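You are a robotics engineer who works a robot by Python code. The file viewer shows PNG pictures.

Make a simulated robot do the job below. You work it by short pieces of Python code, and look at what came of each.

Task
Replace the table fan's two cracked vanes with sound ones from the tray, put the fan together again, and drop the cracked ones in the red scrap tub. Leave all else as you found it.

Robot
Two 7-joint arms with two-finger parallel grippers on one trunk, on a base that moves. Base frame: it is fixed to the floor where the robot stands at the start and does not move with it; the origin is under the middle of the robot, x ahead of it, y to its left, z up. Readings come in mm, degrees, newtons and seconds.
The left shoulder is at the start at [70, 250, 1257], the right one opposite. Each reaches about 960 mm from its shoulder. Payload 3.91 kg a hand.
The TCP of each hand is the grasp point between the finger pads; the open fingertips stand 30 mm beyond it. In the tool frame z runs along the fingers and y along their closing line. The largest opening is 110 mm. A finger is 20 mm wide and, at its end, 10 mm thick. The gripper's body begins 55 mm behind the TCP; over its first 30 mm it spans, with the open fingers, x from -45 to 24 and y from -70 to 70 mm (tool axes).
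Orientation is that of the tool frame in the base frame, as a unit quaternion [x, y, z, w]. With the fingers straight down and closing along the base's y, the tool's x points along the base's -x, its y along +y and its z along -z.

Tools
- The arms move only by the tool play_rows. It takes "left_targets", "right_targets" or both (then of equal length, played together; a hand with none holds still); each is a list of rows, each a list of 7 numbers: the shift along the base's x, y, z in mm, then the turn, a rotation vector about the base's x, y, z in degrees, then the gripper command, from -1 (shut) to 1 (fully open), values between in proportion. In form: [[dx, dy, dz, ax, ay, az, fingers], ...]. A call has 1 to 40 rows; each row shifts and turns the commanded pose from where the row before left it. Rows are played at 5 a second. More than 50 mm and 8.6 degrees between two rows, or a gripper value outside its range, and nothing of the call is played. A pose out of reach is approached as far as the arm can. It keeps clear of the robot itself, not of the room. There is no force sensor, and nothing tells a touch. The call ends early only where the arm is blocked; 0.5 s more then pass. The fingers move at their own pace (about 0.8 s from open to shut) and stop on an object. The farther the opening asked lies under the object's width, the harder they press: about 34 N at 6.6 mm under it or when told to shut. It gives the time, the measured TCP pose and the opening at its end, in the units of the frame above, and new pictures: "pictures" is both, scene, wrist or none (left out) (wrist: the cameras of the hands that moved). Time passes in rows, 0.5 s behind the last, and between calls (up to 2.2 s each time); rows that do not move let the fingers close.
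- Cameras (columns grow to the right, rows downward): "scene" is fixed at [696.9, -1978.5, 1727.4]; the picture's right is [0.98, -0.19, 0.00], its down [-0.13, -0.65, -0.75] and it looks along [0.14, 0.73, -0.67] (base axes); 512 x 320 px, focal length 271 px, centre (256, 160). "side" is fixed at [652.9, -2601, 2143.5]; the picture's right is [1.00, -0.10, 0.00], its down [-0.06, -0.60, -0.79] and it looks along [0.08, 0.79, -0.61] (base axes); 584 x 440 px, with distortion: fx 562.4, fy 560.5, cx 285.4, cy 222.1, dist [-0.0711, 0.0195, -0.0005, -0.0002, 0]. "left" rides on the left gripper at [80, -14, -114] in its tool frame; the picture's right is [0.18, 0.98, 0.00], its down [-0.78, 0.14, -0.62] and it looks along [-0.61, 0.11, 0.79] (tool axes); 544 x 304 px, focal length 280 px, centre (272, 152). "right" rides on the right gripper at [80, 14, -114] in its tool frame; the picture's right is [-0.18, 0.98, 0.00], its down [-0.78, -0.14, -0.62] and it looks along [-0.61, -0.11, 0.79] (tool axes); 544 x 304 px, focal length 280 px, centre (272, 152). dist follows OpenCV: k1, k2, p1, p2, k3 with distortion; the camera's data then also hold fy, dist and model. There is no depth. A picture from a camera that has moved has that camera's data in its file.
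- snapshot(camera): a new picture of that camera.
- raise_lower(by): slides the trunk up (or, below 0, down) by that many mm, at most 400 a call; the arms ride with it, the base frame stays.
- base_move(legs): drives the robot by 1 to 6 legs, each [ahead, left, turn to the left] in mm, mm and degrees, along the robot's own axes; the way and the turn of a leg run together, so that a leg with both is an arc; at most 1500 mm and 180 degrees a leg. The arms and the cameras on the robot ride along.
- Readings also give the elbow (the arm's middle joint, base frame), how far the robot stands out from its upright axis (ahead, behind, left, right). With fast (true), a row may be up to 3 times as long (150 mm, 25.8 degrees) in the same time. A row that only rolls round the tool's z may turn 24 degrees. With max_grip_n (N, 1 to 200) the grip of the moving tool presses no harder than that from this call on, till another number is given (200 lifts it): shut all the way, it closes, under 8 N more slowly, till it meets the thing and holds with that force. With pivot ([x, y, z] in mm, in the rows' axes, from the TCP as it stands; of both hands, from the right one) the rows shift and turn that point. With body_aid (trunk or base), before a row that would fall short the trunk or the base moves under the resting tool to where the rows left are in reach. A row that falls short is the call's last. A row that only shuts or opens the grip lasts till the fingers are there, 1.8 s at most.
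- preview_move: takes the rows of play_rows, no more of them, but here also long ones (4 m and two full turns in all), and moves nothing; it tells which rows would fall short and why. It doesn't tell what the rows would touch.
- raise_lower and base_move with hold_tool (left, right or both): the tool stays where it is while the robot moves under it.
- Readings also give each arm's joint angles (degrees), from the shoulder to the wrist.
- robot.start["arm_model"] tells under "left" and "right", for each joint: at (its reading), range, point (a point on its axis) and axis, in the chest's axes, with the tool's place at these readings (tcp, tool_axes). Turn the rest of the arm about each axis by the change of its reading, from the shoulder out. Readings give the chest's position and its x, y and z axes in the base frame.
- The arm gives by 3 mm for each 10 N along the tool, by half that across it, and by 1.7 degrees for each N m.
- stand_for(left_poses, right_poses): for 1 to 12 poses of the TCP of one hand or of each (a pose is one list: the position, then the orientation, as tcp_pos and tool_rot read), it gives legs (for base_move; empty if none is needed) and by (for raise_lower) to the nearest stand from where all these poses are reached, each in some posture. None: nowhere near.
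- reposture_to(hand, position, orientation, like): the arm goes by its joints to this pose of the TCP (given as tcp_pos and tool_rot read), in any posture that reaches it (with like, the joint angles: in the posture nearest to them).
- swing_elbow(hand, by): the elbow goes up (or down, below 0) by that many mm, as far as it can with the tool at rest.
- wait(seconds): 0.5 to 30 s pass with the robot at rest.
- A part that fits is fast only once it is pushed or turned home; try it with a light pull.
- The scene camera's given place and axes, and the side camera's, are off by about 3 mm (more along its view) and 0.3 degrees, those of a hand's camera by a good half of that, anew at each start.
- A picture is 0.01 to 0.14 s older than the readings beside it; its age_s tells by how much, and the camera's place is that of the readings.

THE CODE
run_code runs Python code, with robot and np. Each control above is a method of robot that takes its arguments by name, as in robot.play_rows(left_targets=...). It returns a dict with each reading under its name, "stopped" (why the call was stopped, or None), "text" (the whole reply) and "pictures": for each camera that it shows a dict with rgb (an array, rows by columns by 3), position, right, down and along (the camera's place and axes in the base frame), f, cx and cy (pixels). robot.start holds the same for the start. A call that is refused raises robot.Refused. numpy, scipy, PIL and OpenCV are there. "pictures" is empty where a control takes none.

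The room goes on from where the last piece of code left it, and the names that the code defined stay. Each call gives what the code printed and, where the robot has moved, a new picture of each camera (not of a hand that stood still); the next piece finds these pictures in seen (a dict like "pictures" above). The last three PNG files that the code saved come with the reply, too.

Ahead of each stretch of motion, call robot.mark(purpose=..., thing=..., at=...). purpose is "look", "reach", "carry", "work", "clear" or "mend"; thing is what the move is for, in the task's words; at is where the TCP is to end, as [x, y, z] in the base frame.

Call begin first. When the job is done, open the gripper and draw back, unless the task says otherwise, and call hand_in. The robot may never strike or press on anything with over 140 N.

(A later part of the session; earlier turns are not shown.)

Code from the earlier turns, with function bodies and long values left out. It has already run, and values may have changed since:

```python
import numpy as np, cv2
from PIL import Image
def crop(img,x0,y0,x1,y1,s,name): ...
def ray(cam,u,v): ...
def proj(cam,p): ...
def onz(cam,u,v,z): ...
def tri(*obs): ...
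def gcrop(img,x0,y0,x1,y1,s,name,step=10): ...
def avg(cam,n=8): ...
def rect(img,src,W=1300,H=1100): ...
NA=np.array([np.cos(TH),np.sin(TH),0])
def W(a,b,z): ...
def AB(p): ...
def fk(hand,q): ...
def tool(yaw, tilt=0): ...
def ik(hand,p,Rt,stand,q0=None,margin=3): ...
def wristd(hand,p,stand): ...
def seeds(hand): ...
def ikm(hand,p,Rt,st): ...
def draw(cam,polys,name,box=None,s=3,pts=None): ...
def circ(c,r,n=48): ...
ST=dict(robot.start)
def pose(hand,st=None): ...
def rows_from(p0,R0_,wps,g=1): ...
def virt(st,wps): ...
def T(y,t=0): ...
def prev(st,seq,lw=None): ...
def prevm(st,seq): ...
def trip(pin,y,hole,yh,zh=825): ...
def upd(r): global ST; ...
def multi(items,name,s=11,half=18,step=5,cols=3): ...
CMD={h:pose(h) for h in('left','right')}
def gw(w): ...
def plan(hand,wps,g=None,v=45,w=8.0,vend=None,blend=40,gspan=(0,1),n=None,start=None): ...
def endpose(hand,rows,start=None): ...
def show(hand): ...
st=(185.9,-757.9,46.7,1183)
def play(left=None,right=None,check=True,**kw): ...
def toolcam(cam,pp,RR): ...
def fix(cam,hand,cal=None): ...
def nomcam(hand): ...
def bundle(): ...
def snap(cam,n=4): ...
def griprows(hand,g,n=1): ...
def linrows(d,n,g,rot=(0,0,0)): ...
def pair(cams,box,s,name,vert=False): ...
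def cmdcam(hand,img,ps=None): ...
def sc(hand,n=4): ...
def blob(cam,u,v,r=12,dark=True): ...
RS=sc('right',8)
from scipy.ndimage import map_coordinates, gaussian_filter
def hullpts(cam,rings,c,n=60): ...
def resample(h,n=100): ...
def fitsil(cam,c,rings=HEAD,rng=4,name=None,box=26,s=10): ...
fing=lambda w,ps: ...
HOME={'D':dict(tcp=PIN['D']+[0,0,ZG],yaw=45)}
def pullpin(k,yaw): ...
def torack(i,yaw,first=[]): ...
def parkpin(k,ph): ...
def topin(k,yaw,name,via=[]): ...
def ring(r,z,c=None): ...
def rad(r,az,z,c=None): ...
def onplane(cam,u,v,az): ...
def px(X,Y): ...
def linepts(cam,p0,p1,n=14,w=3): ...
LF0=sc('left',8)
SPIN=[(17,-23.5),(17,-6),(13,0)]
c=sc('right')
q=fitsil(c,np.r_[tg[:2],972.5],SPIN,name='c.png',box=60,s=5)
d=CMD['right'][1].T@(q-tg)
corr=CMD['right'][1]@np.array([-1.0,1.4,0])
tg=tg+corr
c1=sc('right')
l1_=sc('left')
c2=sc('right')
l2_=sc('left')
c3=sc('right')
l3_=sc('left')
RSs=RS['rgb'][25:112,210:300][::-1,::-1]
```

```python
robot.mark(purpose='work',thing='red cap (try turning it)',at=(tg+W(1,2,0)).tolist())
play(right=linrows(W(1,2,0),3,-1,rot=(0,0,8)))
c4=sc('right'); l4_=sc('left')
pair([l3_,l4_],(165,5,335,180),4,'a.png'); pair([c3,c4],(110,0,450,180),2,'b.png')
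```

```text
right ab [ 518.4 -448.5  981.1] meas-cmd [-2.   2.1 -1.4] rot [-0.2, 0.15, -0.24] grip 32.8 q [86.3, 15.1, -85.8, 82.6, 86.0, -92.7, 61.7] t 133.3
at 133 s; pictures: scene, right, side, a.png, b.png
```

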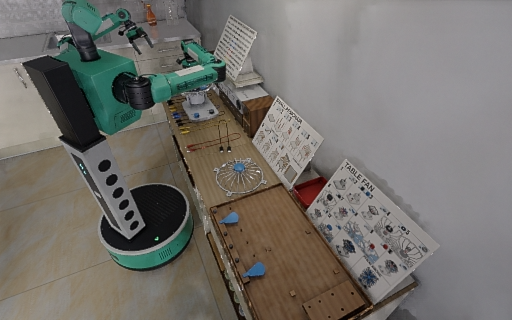

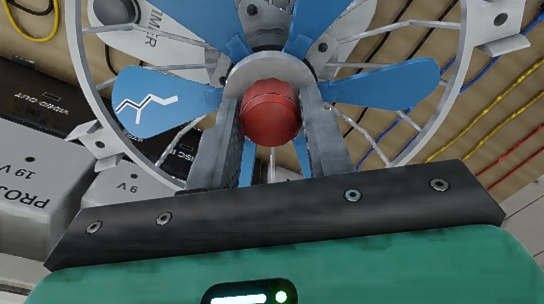

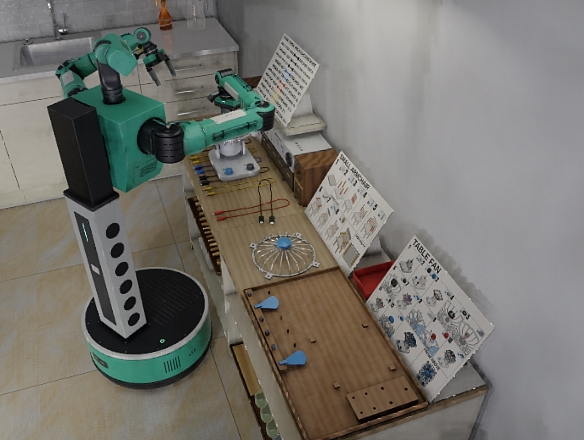

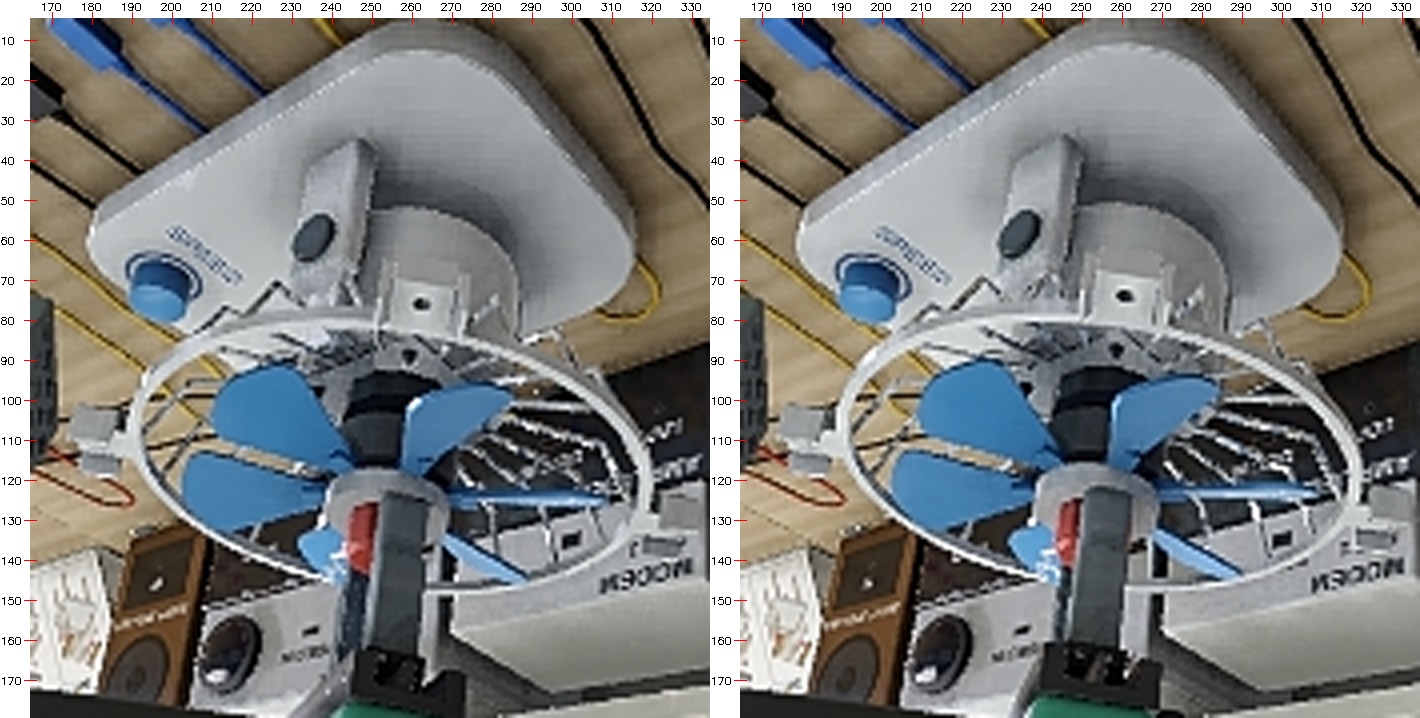

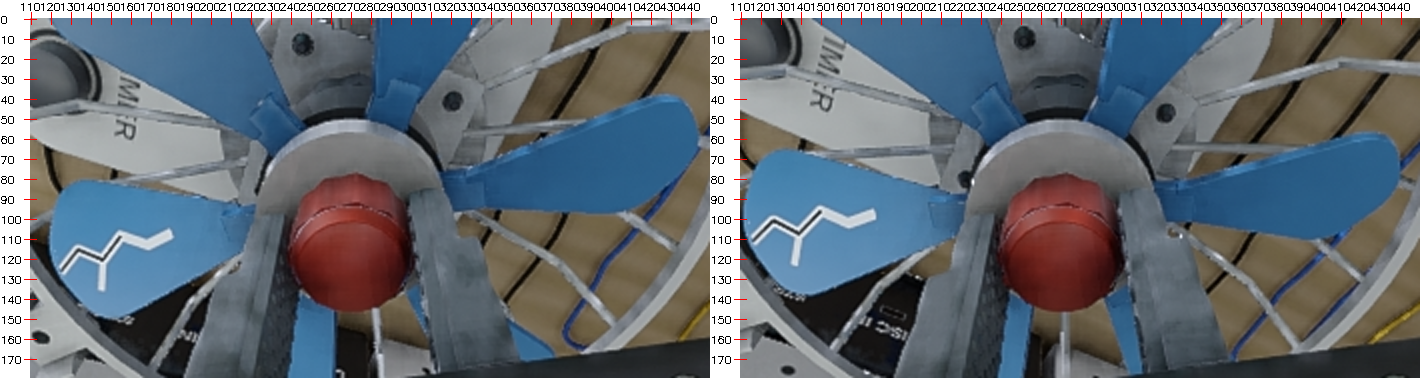

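```python
robot.mark(purpose='work',thing='red cap (turn it loose)',at=(CMD['right'][0]+[0,0,3]).tolist())
play(right=linrows(W(0,1,3),4,-1,rot=(0,0,32)))
c5=sc('right'); l5_=sc('left'); print(AB(c5['meas']['position']-c5['position']))
pair([l4_,l5_],(165,5,335,180),4,'a.png'); pair([c4,c5],(190,20,350,170),4,'b.png')
```

```text
right ab [ 520.6 -448.6  982.6] meas-cmd [ 0.3  1.1 -2.9] rot [0.01, 0.16, -0.19] grip 32.8 q [87.4, 15.2, -86.6, 82.7, 87.1, -92.2, 29.8] t 134.4
[ 1.   2.6 -4.5]
at 134 s; pictures: scene, right, side, a.png, b.png
```

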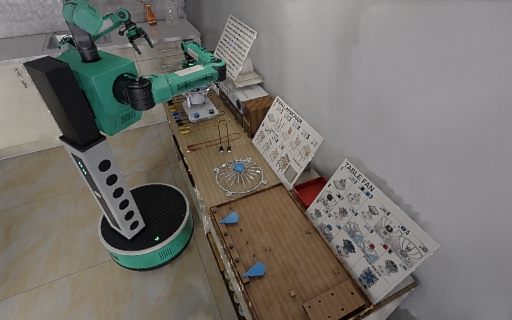

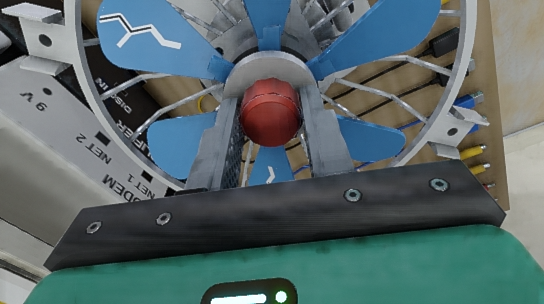

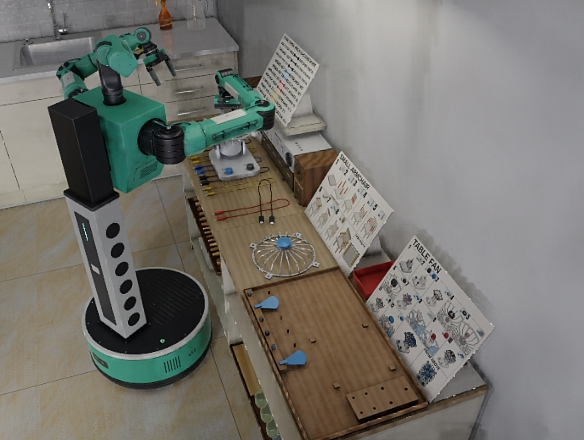

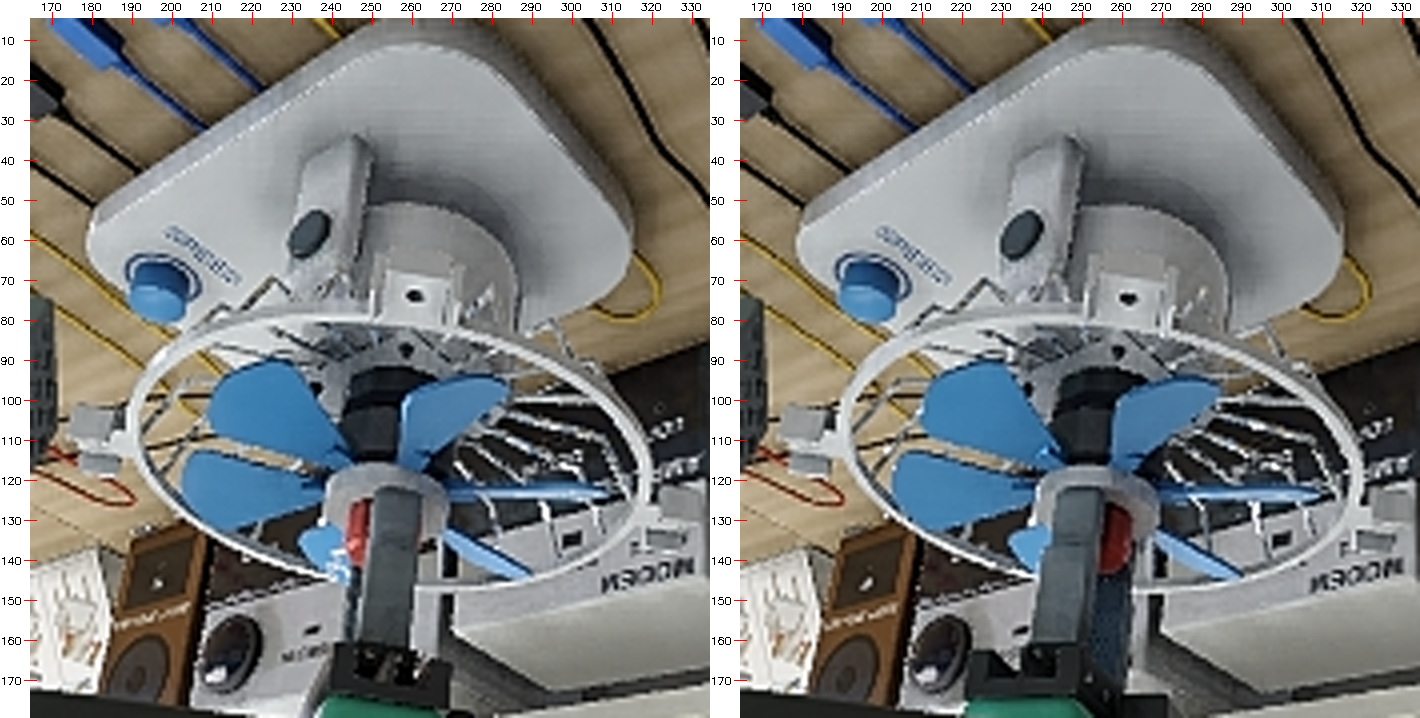

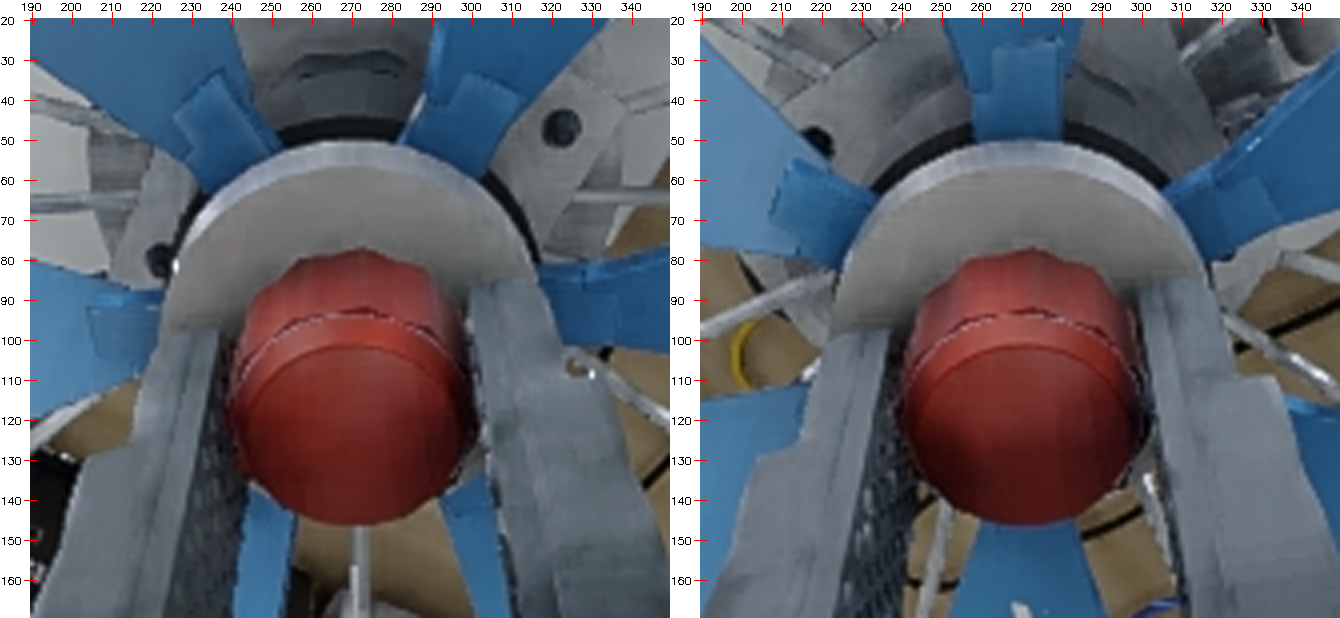

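```python
def edge(cam,cols,r0,r1):
    g=cam['rgb'].astype(float).mean(2)[r0:r1,cols[0]:cols[1]].mean(1); s=np.linspace(0,len(g)-1,400); gi=map_coordinates(g,[s],order=3,mode='nearest'); d=np.abs(np.gradient(gi)); return round(r0+s[np.argmax(d)],2)
play(right=linrows([0,0,0],4,-1,rot=(0,0,60)))
c6=sc('right'); l6_=sc('left'); print(AB(c6['meas']['position']-c6['position']))
for c in(c1,c2,c3,c4,c5,c6): print(edge(c,(266,274),45,55),edge(c,(270,275),72,82))
pair([l5_,l6_],(165,5,335,180),4,'a.png'); pair([c5,c6],(190,20,350,170),4,'b.png')
```

```text
right ab [ 520.7 -448.4  982.8] meas-cmd [ 0.3  1.3 -2.7] rot [0.25, 0.04, -0.24] grip 32.8 q [86.9, 15.3, -86.5, 82.9, 86.4, -92.0, -30.1] t 135.5
[ 0.5  0.3 -3.3]
50.28 77.48
50.3 77.39
50.21 77.41
50.3 77.39
50.26 77.37
50.46 77.39
at 135 s; pictures: scene, right, side, a.png, b.png
```

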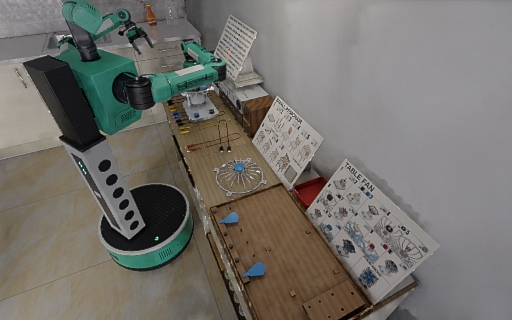

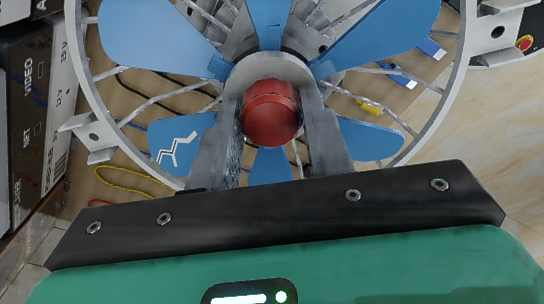

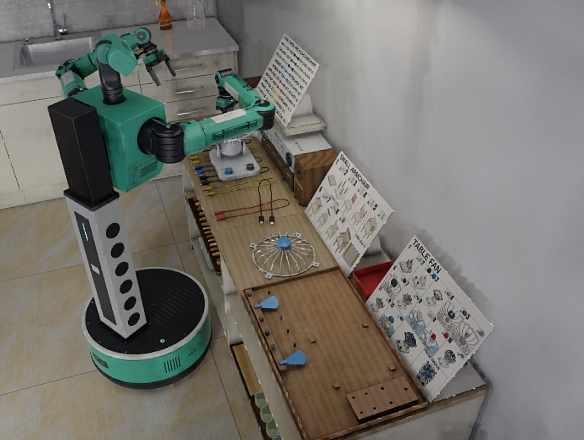

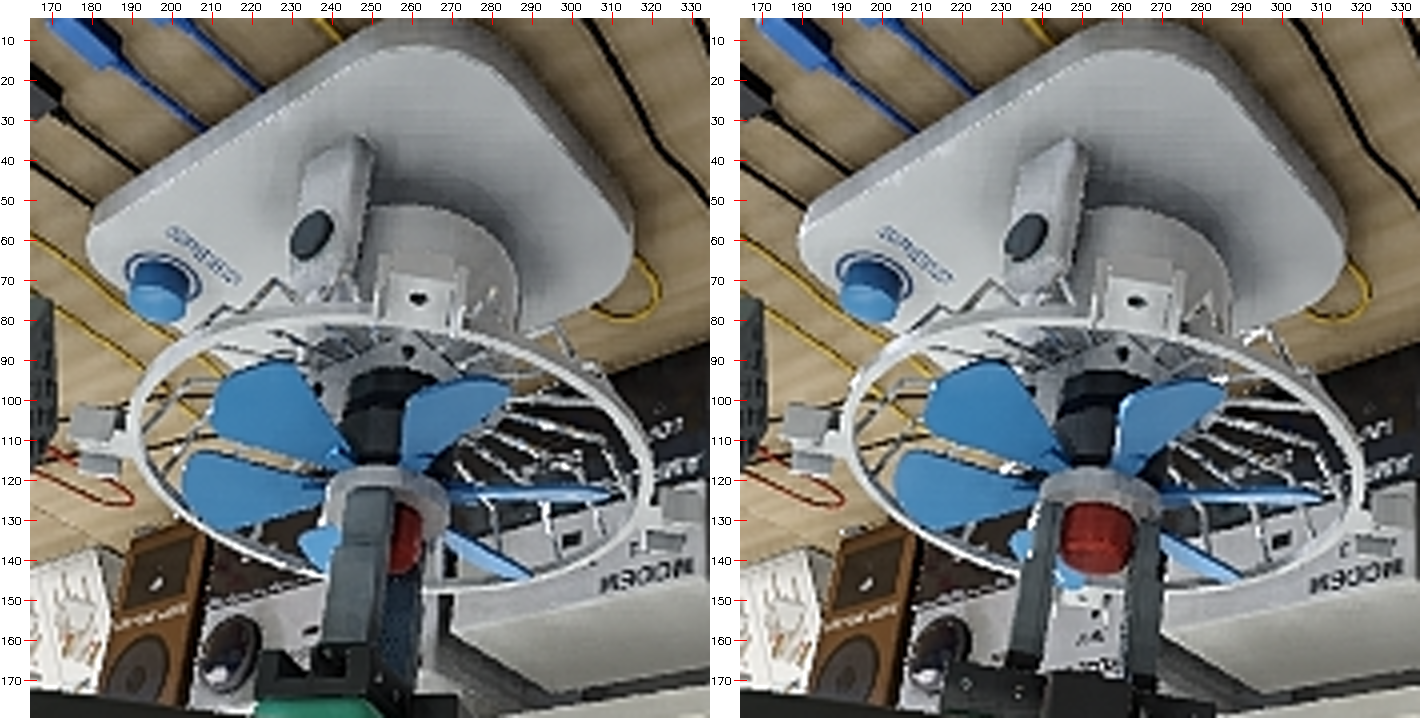

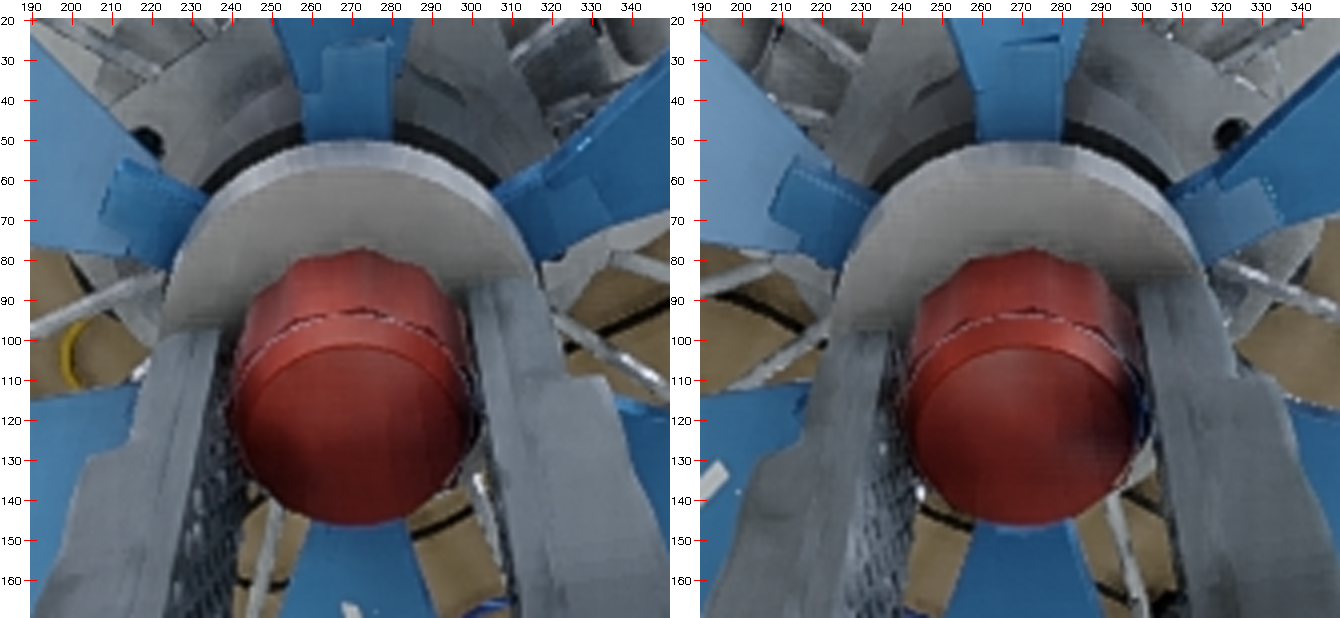

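```python
Lp=sc('left',8)
gcrop(Lp,215,20,275,85,15,'a.png',5)
def box(a0,a1,b0,b1,z0,z1):
    c=[(a0,b0),(a1,b0),(a1,b1),(a0,b1),(a0,b0)]
    return [np.array([W(a,b,z0) for a,b in c]+[W(a,b,z1) for a,b in c]),np.array([W(a0,b1,z0),W(a0,b1,z1),W(a1,b1,z1),W(a1,b1,z0)])]
for z in(778,782): print(z,[AB(onz(Lp,u,v,z)) for u,v in[(220,28),(196,44),(290,33),(305,48)]])
print([AB(onz(Lp,u,v,760)) for u,v in[(220,22.5),(196,38.5)]])
```

```text
778 [array([ 418. , -473.5,  778. ]), array([ 419.1, -544.1,  778. ]), array([ 497.2, -370.6,  778. ]), array([ 543.1, -366. ,  778. ])]
782 [array([ 415.9, -470.3,  782. ]), array([ 417. , -540.2,  782. ]), array([ 494.3, -368.4,  782. ]), array([ 539.8, -363.8,  782. ])]
[array([ 418.7, -478.4,  760. ]), array([ 419.1, -549.6,  760. ])]
at 135 s; pictures: a.png
```

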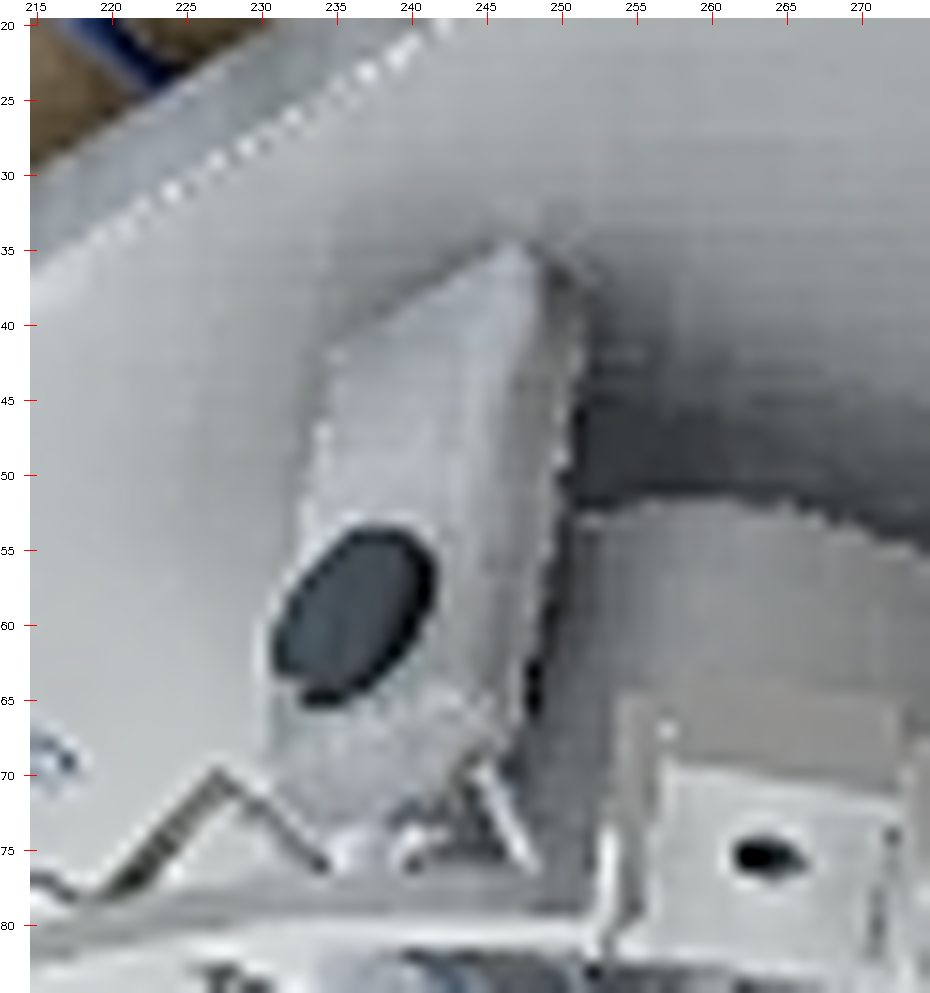

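```python
for z in(776,780): print(z,[AB(onz(Lp,u,v,z)) for u,v in[(247.3,34.3),(234.8,41.5),(252,38.5)]])
def ona(cam,u,v,a): o,d=ray(cam,u,v); return o+d*(a-o@NA)/(d@NA)
print('top',AB(ona(Lp,243.5,64.5,453)),AB(ona(Lp,230.5,70,453)),'pivot',AB(ona(Lp,236,59.5,451)))
Dn=avg('side',4)
draw(Lp,box(453,466,-466,-432,778,856)+[ring(48,795,W(521,-449,0)),ring(48,865,W(521,-449,0))],'a.png',(205,15,305,100),10)
LG=(W(443,-449,826),T(0,78)); LPRE=(LG[0]-LG[1][:,2]*70,LG[1])
wpsL=[(W(260,-330,980),T(-22,58)),(LPRE[0]-LG[1][:,2]*40,LG[1]),LPRE]
print(robot.preview_move(left_targets=rows_from(*CMD['left'],wpsL+[LG]))['text'])
print(ikm('left',LG[0],LG[1],st),[AB(x) for x in [LPRE[0]]])
```

```text
776 [array([ 457.9, -441.4,  776. ]), array([ 457.9, -474.1,  776. ]), array([ 470.4, -440.4,  776. ])]
780 [array([ 455.4, -438.5,  780. ]), array([ 455.4, -471. ,  780. ]), array([ 467.8, -437.5,  780. ])]
top [ 453.  -432.8  857.3] [ 453.  -465.   854.8] pivot [ 451.  -452.6  837.9]
every row is in reach
(array([ 17.8,  30.5, -54.4, 110.3, -22.9, -29.7,  56.7]), np.float64(1.0065835920513884e-07)) [array([ 374.5, -449. ,  840.6])]
at 135 s; pictures: scene, side, a.png
```

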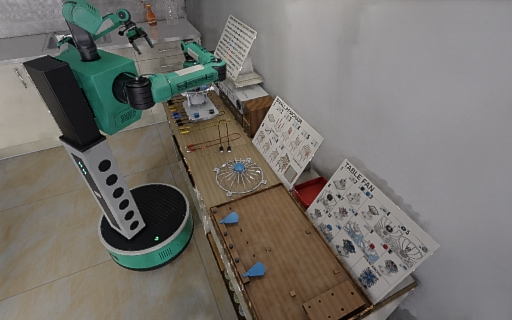

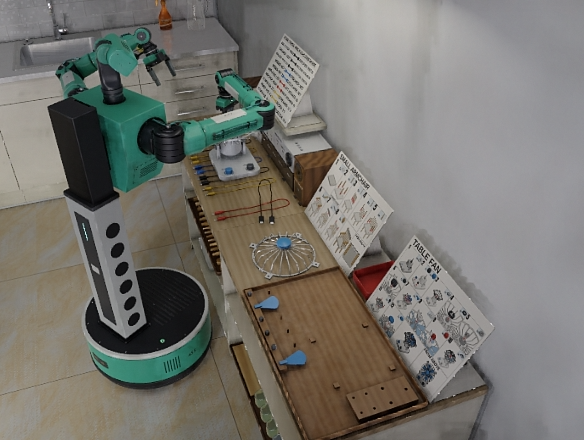

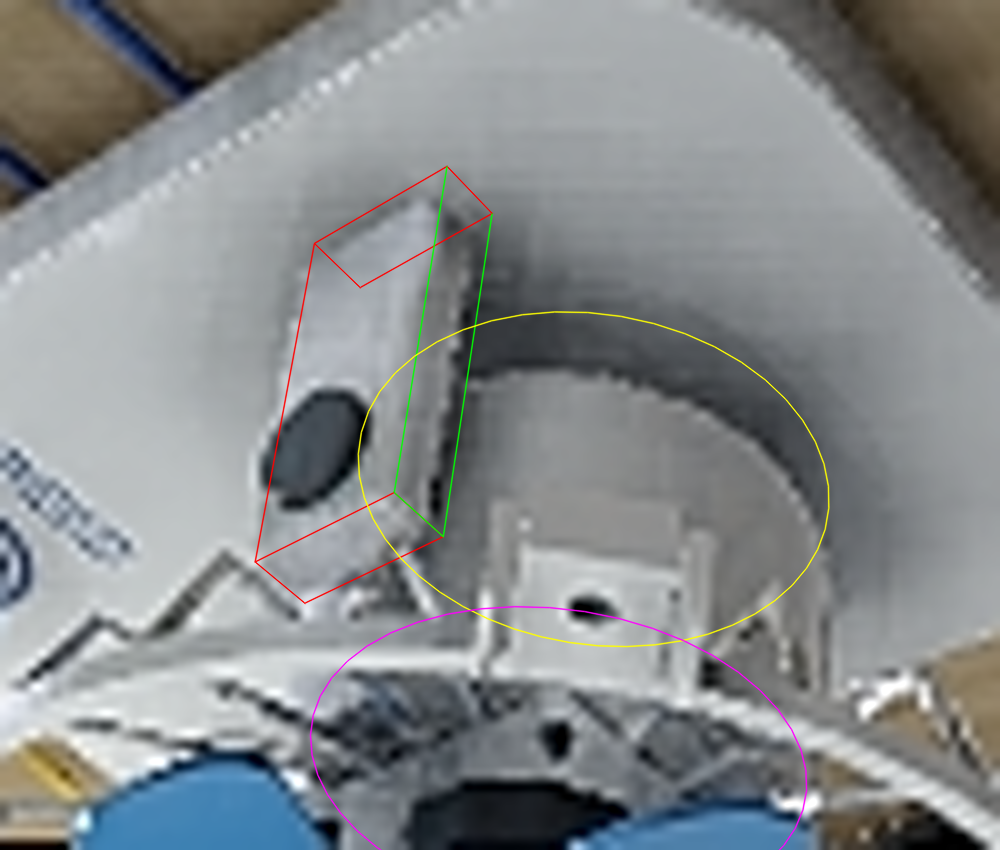

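```python
LG=(W(443,-451,826),T(0,78)); LPRE=(LG[0]-LG[1][:,2]*70,LG[1])
robot.mark(purpose='reach',thing='table fan (hold it by the yoke)',at=LG[0].tolist())
play(left=plan('left',[(W(260,-330,980),T(-22,58)),(LPRE[0]-LG[1][:,2]*40,LG[1]),LPRE],g=gw(56),blend=50))
Lq=sc('left'); print(AB(Lq['meas']['position']-Lq['position']), AB(ST['left_elbow']))
draw(Lq,box(453,466,-467.5,-435,782,856)+[ring(48,802,W(521,-449,0))],'a.png',(170,0,380,180),5)
Dn=avg('side',4); gcrop(Dn,140,90,280,220,7,'b.png')
```

```text
left ab [ 374.7 -451.   840.6] meas-cmd [ 0.2 -0.   0. ] rot [-0.23, -0.16, 0.13] grip 56.0 q [4.2, 33.7, -43.9, 122.2, -17.5, -29.4, 45.1] t 138.8
[ 0.7 -0.4  0.9] [-161.9 -335.   839.8]
at 139 s; pictures: scene, left, side, a.png, b.png
```

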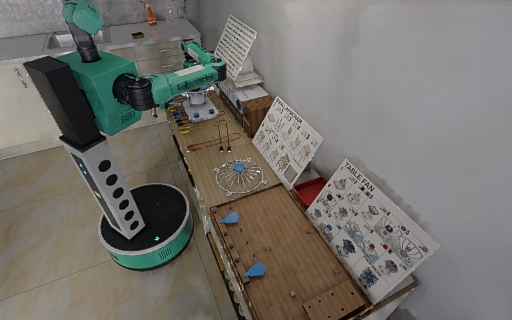

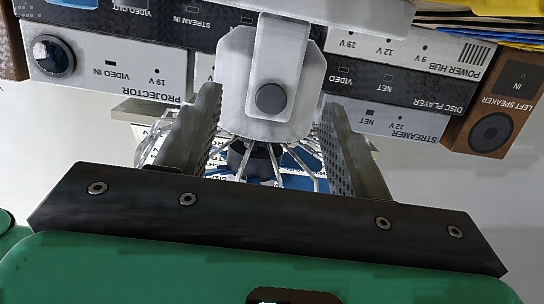

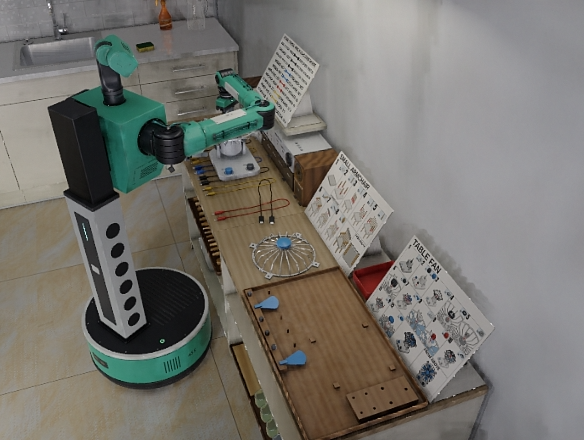

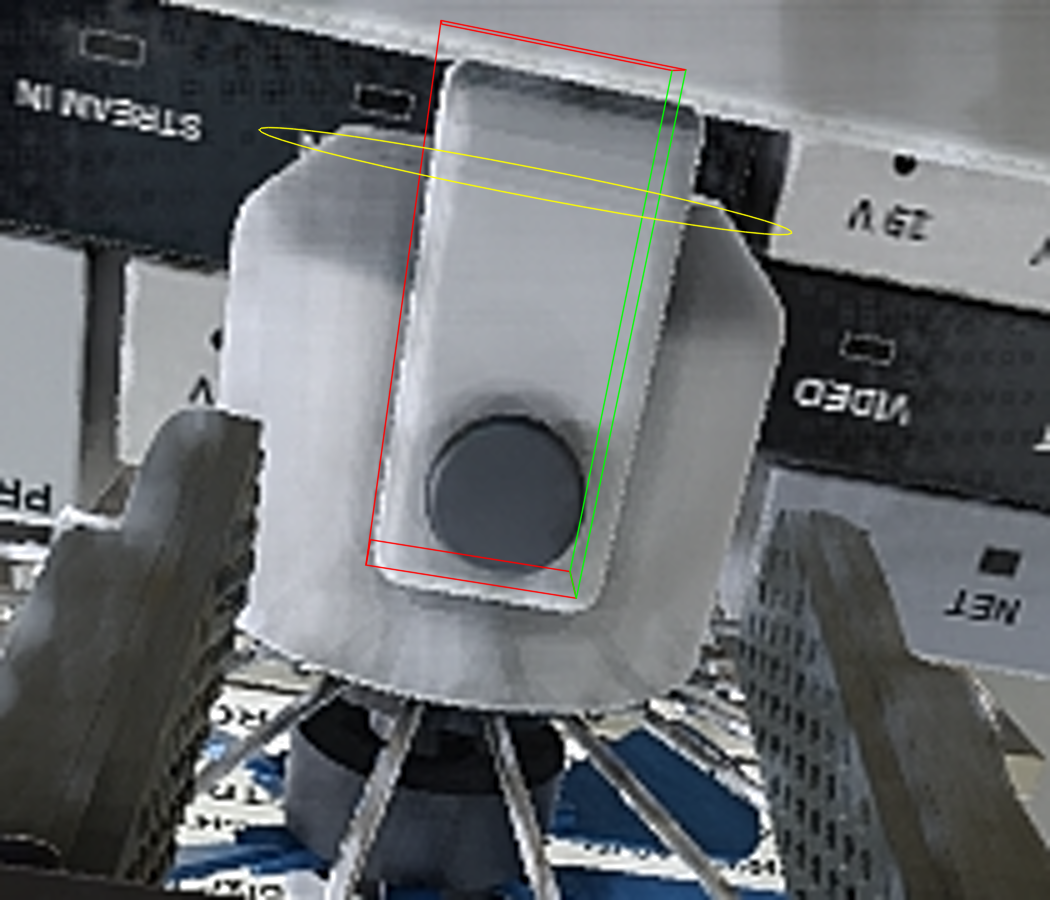

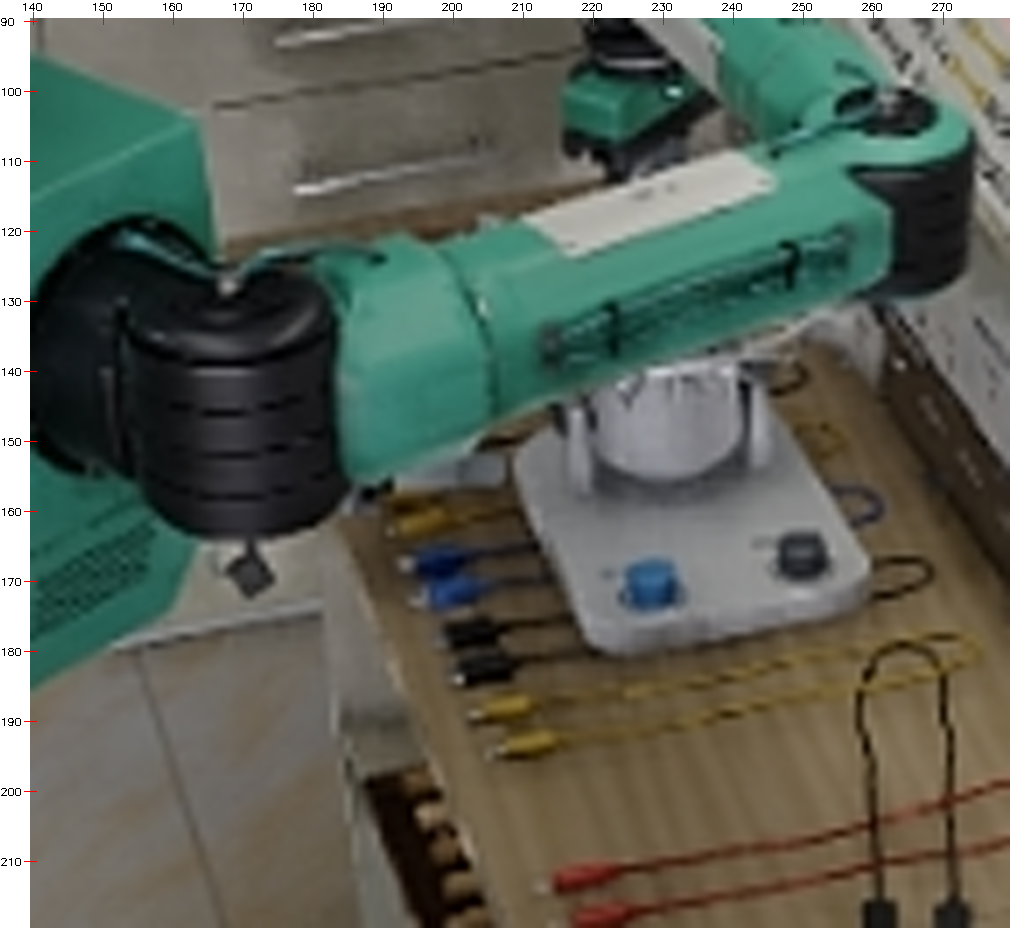

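```python
h=blob(Lq,271,99,r=20); print(h)
pv,e=tri((Lq,h[0],h[1]),(Lp,236,59.5)); print('pivot',AB(pv),e)
print('post',[AB(ona(Lq,u,v,AB(pv)[0]+2.5)) for u,v in[(256.5,30),(308.5,35),(244.5,110),(290.5,115),(283,16),(268,119.5)]])
FCn=W(520.6,-449,0)
def rearwire(az,rk,zk,z0): return np.array([rad(45,az,z0,FCn),rad(rk,az,zk,FCn),rad(116,az,927,FCn)])
draw(Lp,[rearwire(45+18*k,98,896,875) for k in range(20)],'a.png',(180,60,330,140),8)
draw(c6,[rearwire(45+18*k,98,896,875) for k in range(20)],'b.png',(40,0,520,190),2)
draw(Lq,[rearwire(45+18*k,98,896,875) for k in range(20)],'c.png',(120,100,400,200),4)
```

```text
(271.7323741912842, 97.14887046813965, 33.34926986694336, 36.064632415771484)
pivot [ 448.9 -449.   840.3] [1.0, 1.0]
post [array([ 451.4, -465.9,  797.5]), array([ 451.4, -431.1,  794.5]), array([ 451.4, -466.4,  853.3]), array([ 451.4, -431.6,  851.5]), array([ 451.4, -450.2,  786.2]), array([ 451.4, -447.8,  857.8])]
at 139 s; pictures: a.png, b.png, c.png
```

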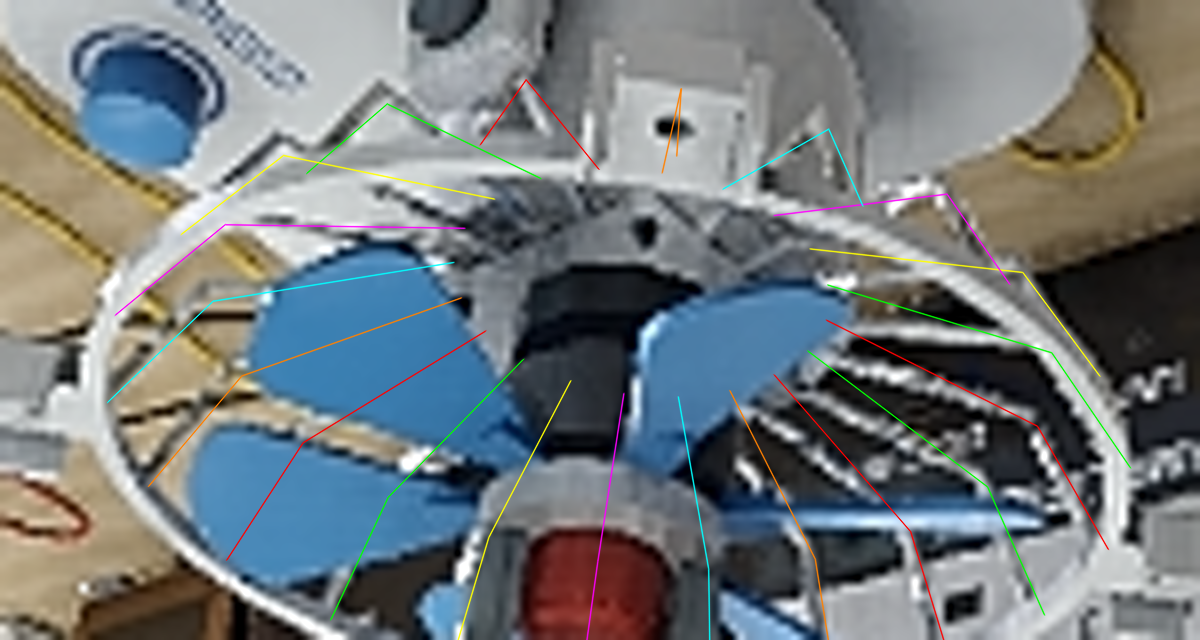

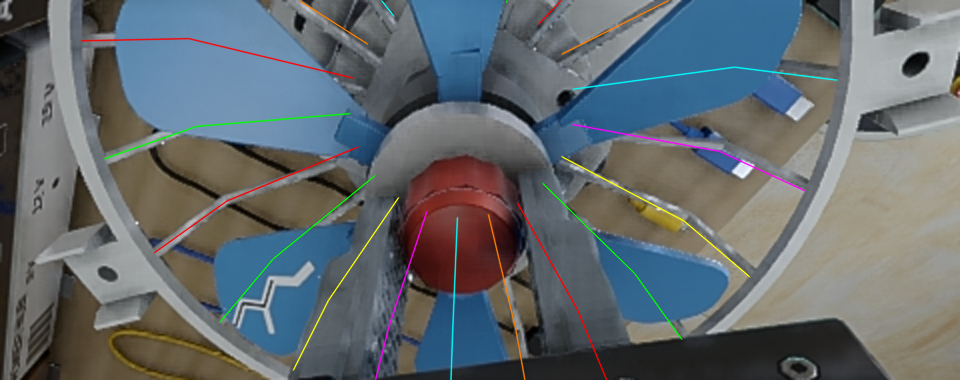

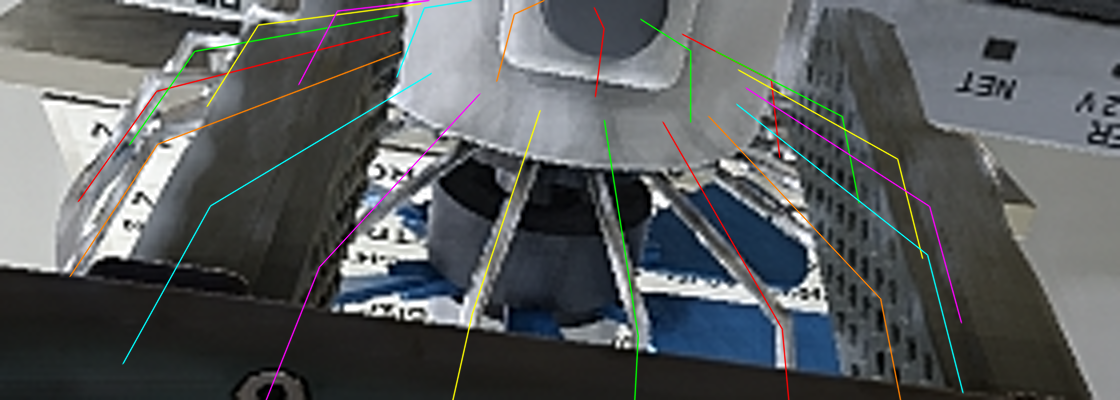

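```python
LG=(W(440,-448.8,819),T(0,64)); LPRE=(LG[0]-LG[1][:,2]*45,LG[1])
robot.mark(purpose='reach',thing='table fan (hold it by the yoke)',at=LG[0].tolist())
play(left=plan('left',[LPRE,LG],g=gw(52),v=16,w=6,blend=15))
Lq2=sc('left'); print(AB(Lq2['meas']['position']-Lq2['position']))
draw(Lq2,box(451.4,464.5,-466.3,-431.3,786,858),'a.png',(170,0,380,190),5)
Dn=avg('side',4); gcrop(Dn,160,120,260,200,9,'b.png')
```

```text
left ab [ 439.1 -449.1  818. ] meas-cmd [-0.9 -0.3 -1. ] rot [-0.14, -0.07, -0.06] grip 52.2 q [21.0, 30.6, -53.4, 114.4, 0.4, -44.2, 38.9] t 140.8
[ 1.  -1.2 -0.7]
at 141 s; pictures: scene, left, side, a.png, b.png
```

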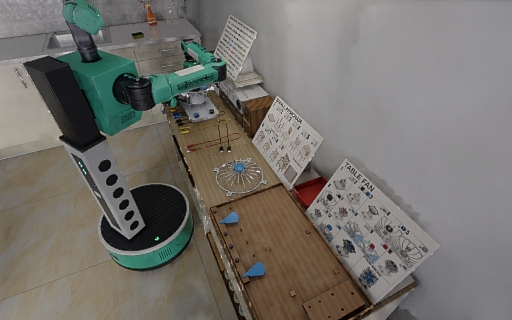

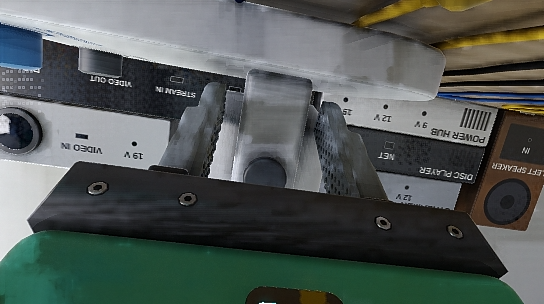

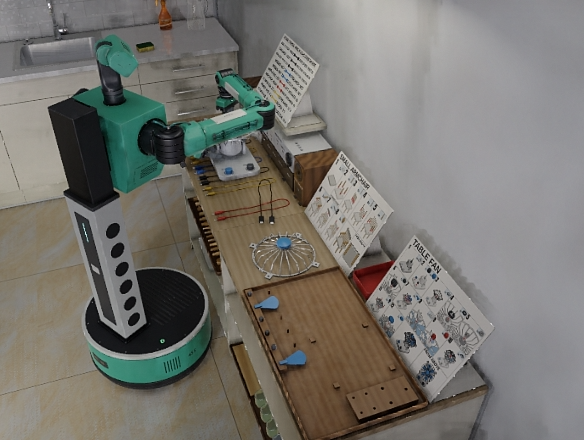

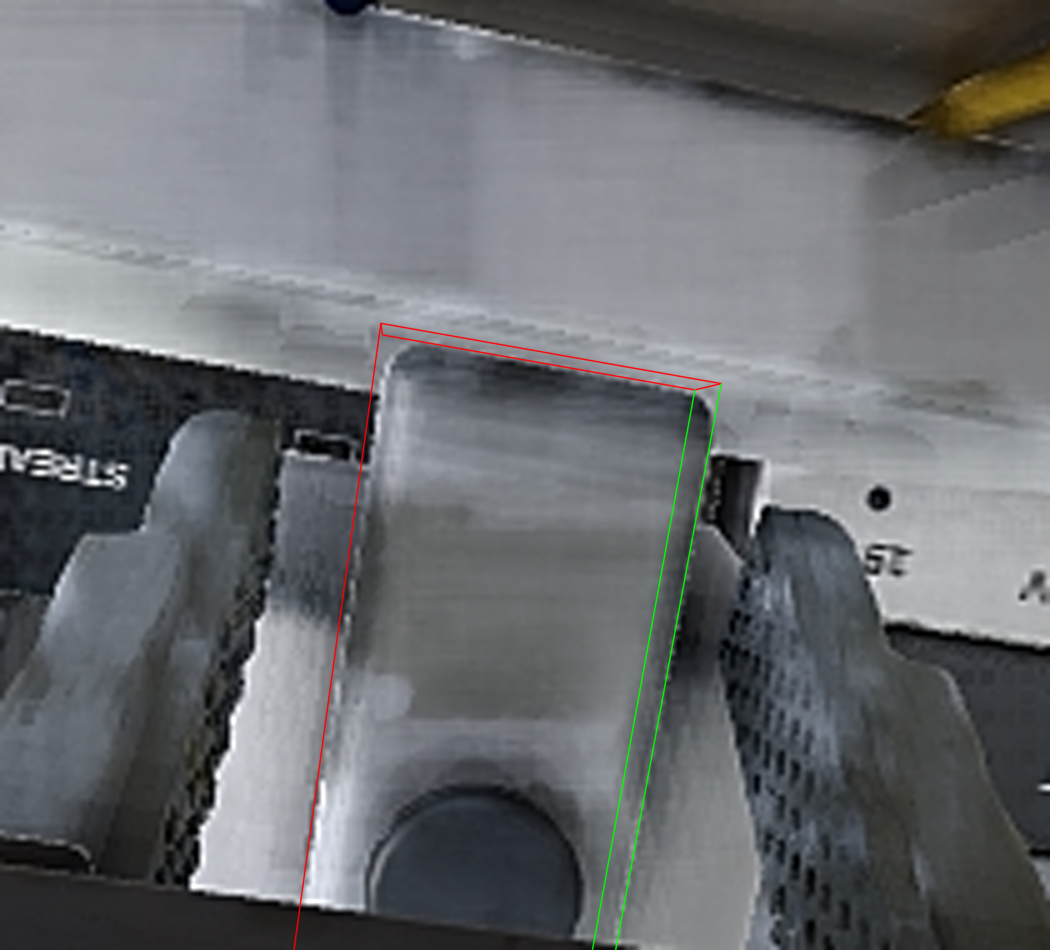

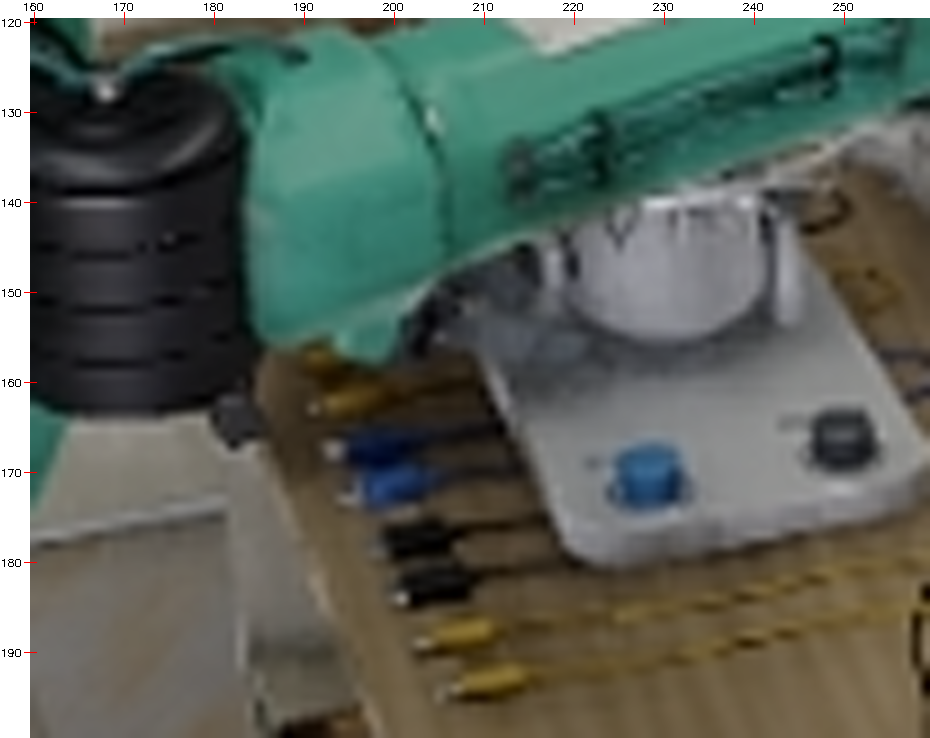

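```python
robot.mark(purpose='work',thing='table fan (hold it down) and red cap (pull it off)',at=(CMD['right'][0]+[0,0,10]).tolist())
play(left=griprows('left',-1)+linrows([0,0,-4],2,-1))
Lh0=sc('left')
play(right=linrows([0,0,10],8,-1,rot=(0,0,-50)))
c7=sc('right'); Lh1=sc('left'); show('left'); print(AB(c7['meas']['position']-c7['position']))
pair([Lh0,Lh1],(140,0,460,180),2,'a.png'); pair([c6,c7],(190,20,350,170),4,'b.png')
```

```text
left ab [ 439.9 -448.6  817.7] meas-cmd [-0.1  0.2  2.7] rot [-0.24, -0.24, 0.14] grip 35.7 q [20.9, 30.6, -53.3, 114.3, 0.4, -44.1, 38.9] t 141.8
right ab [ 520.8 -449.2  984.6] meas-cmd [  0.4   0.5 -10.9] rot [-0.49, -0.02, 0.18] grip 32.9 q [88.3, 15.1, -87.3, 82.7, 87.9, -92.1, 19.5] t 143.8
left ab [ 440.5 -449.1  818.7] meas-cmd [ 0.5 -0.3  3.7] rot [0.44, -0.57, -0.0] grip 35.7 q [21.0, 30.7, -53.5, 114.4, -0.5, -43.8, 39.2] t 143.8
[  1.7   0.1 -10.3]
at 144 s; pictures: scene, right, left, side, a.png, b.png
```

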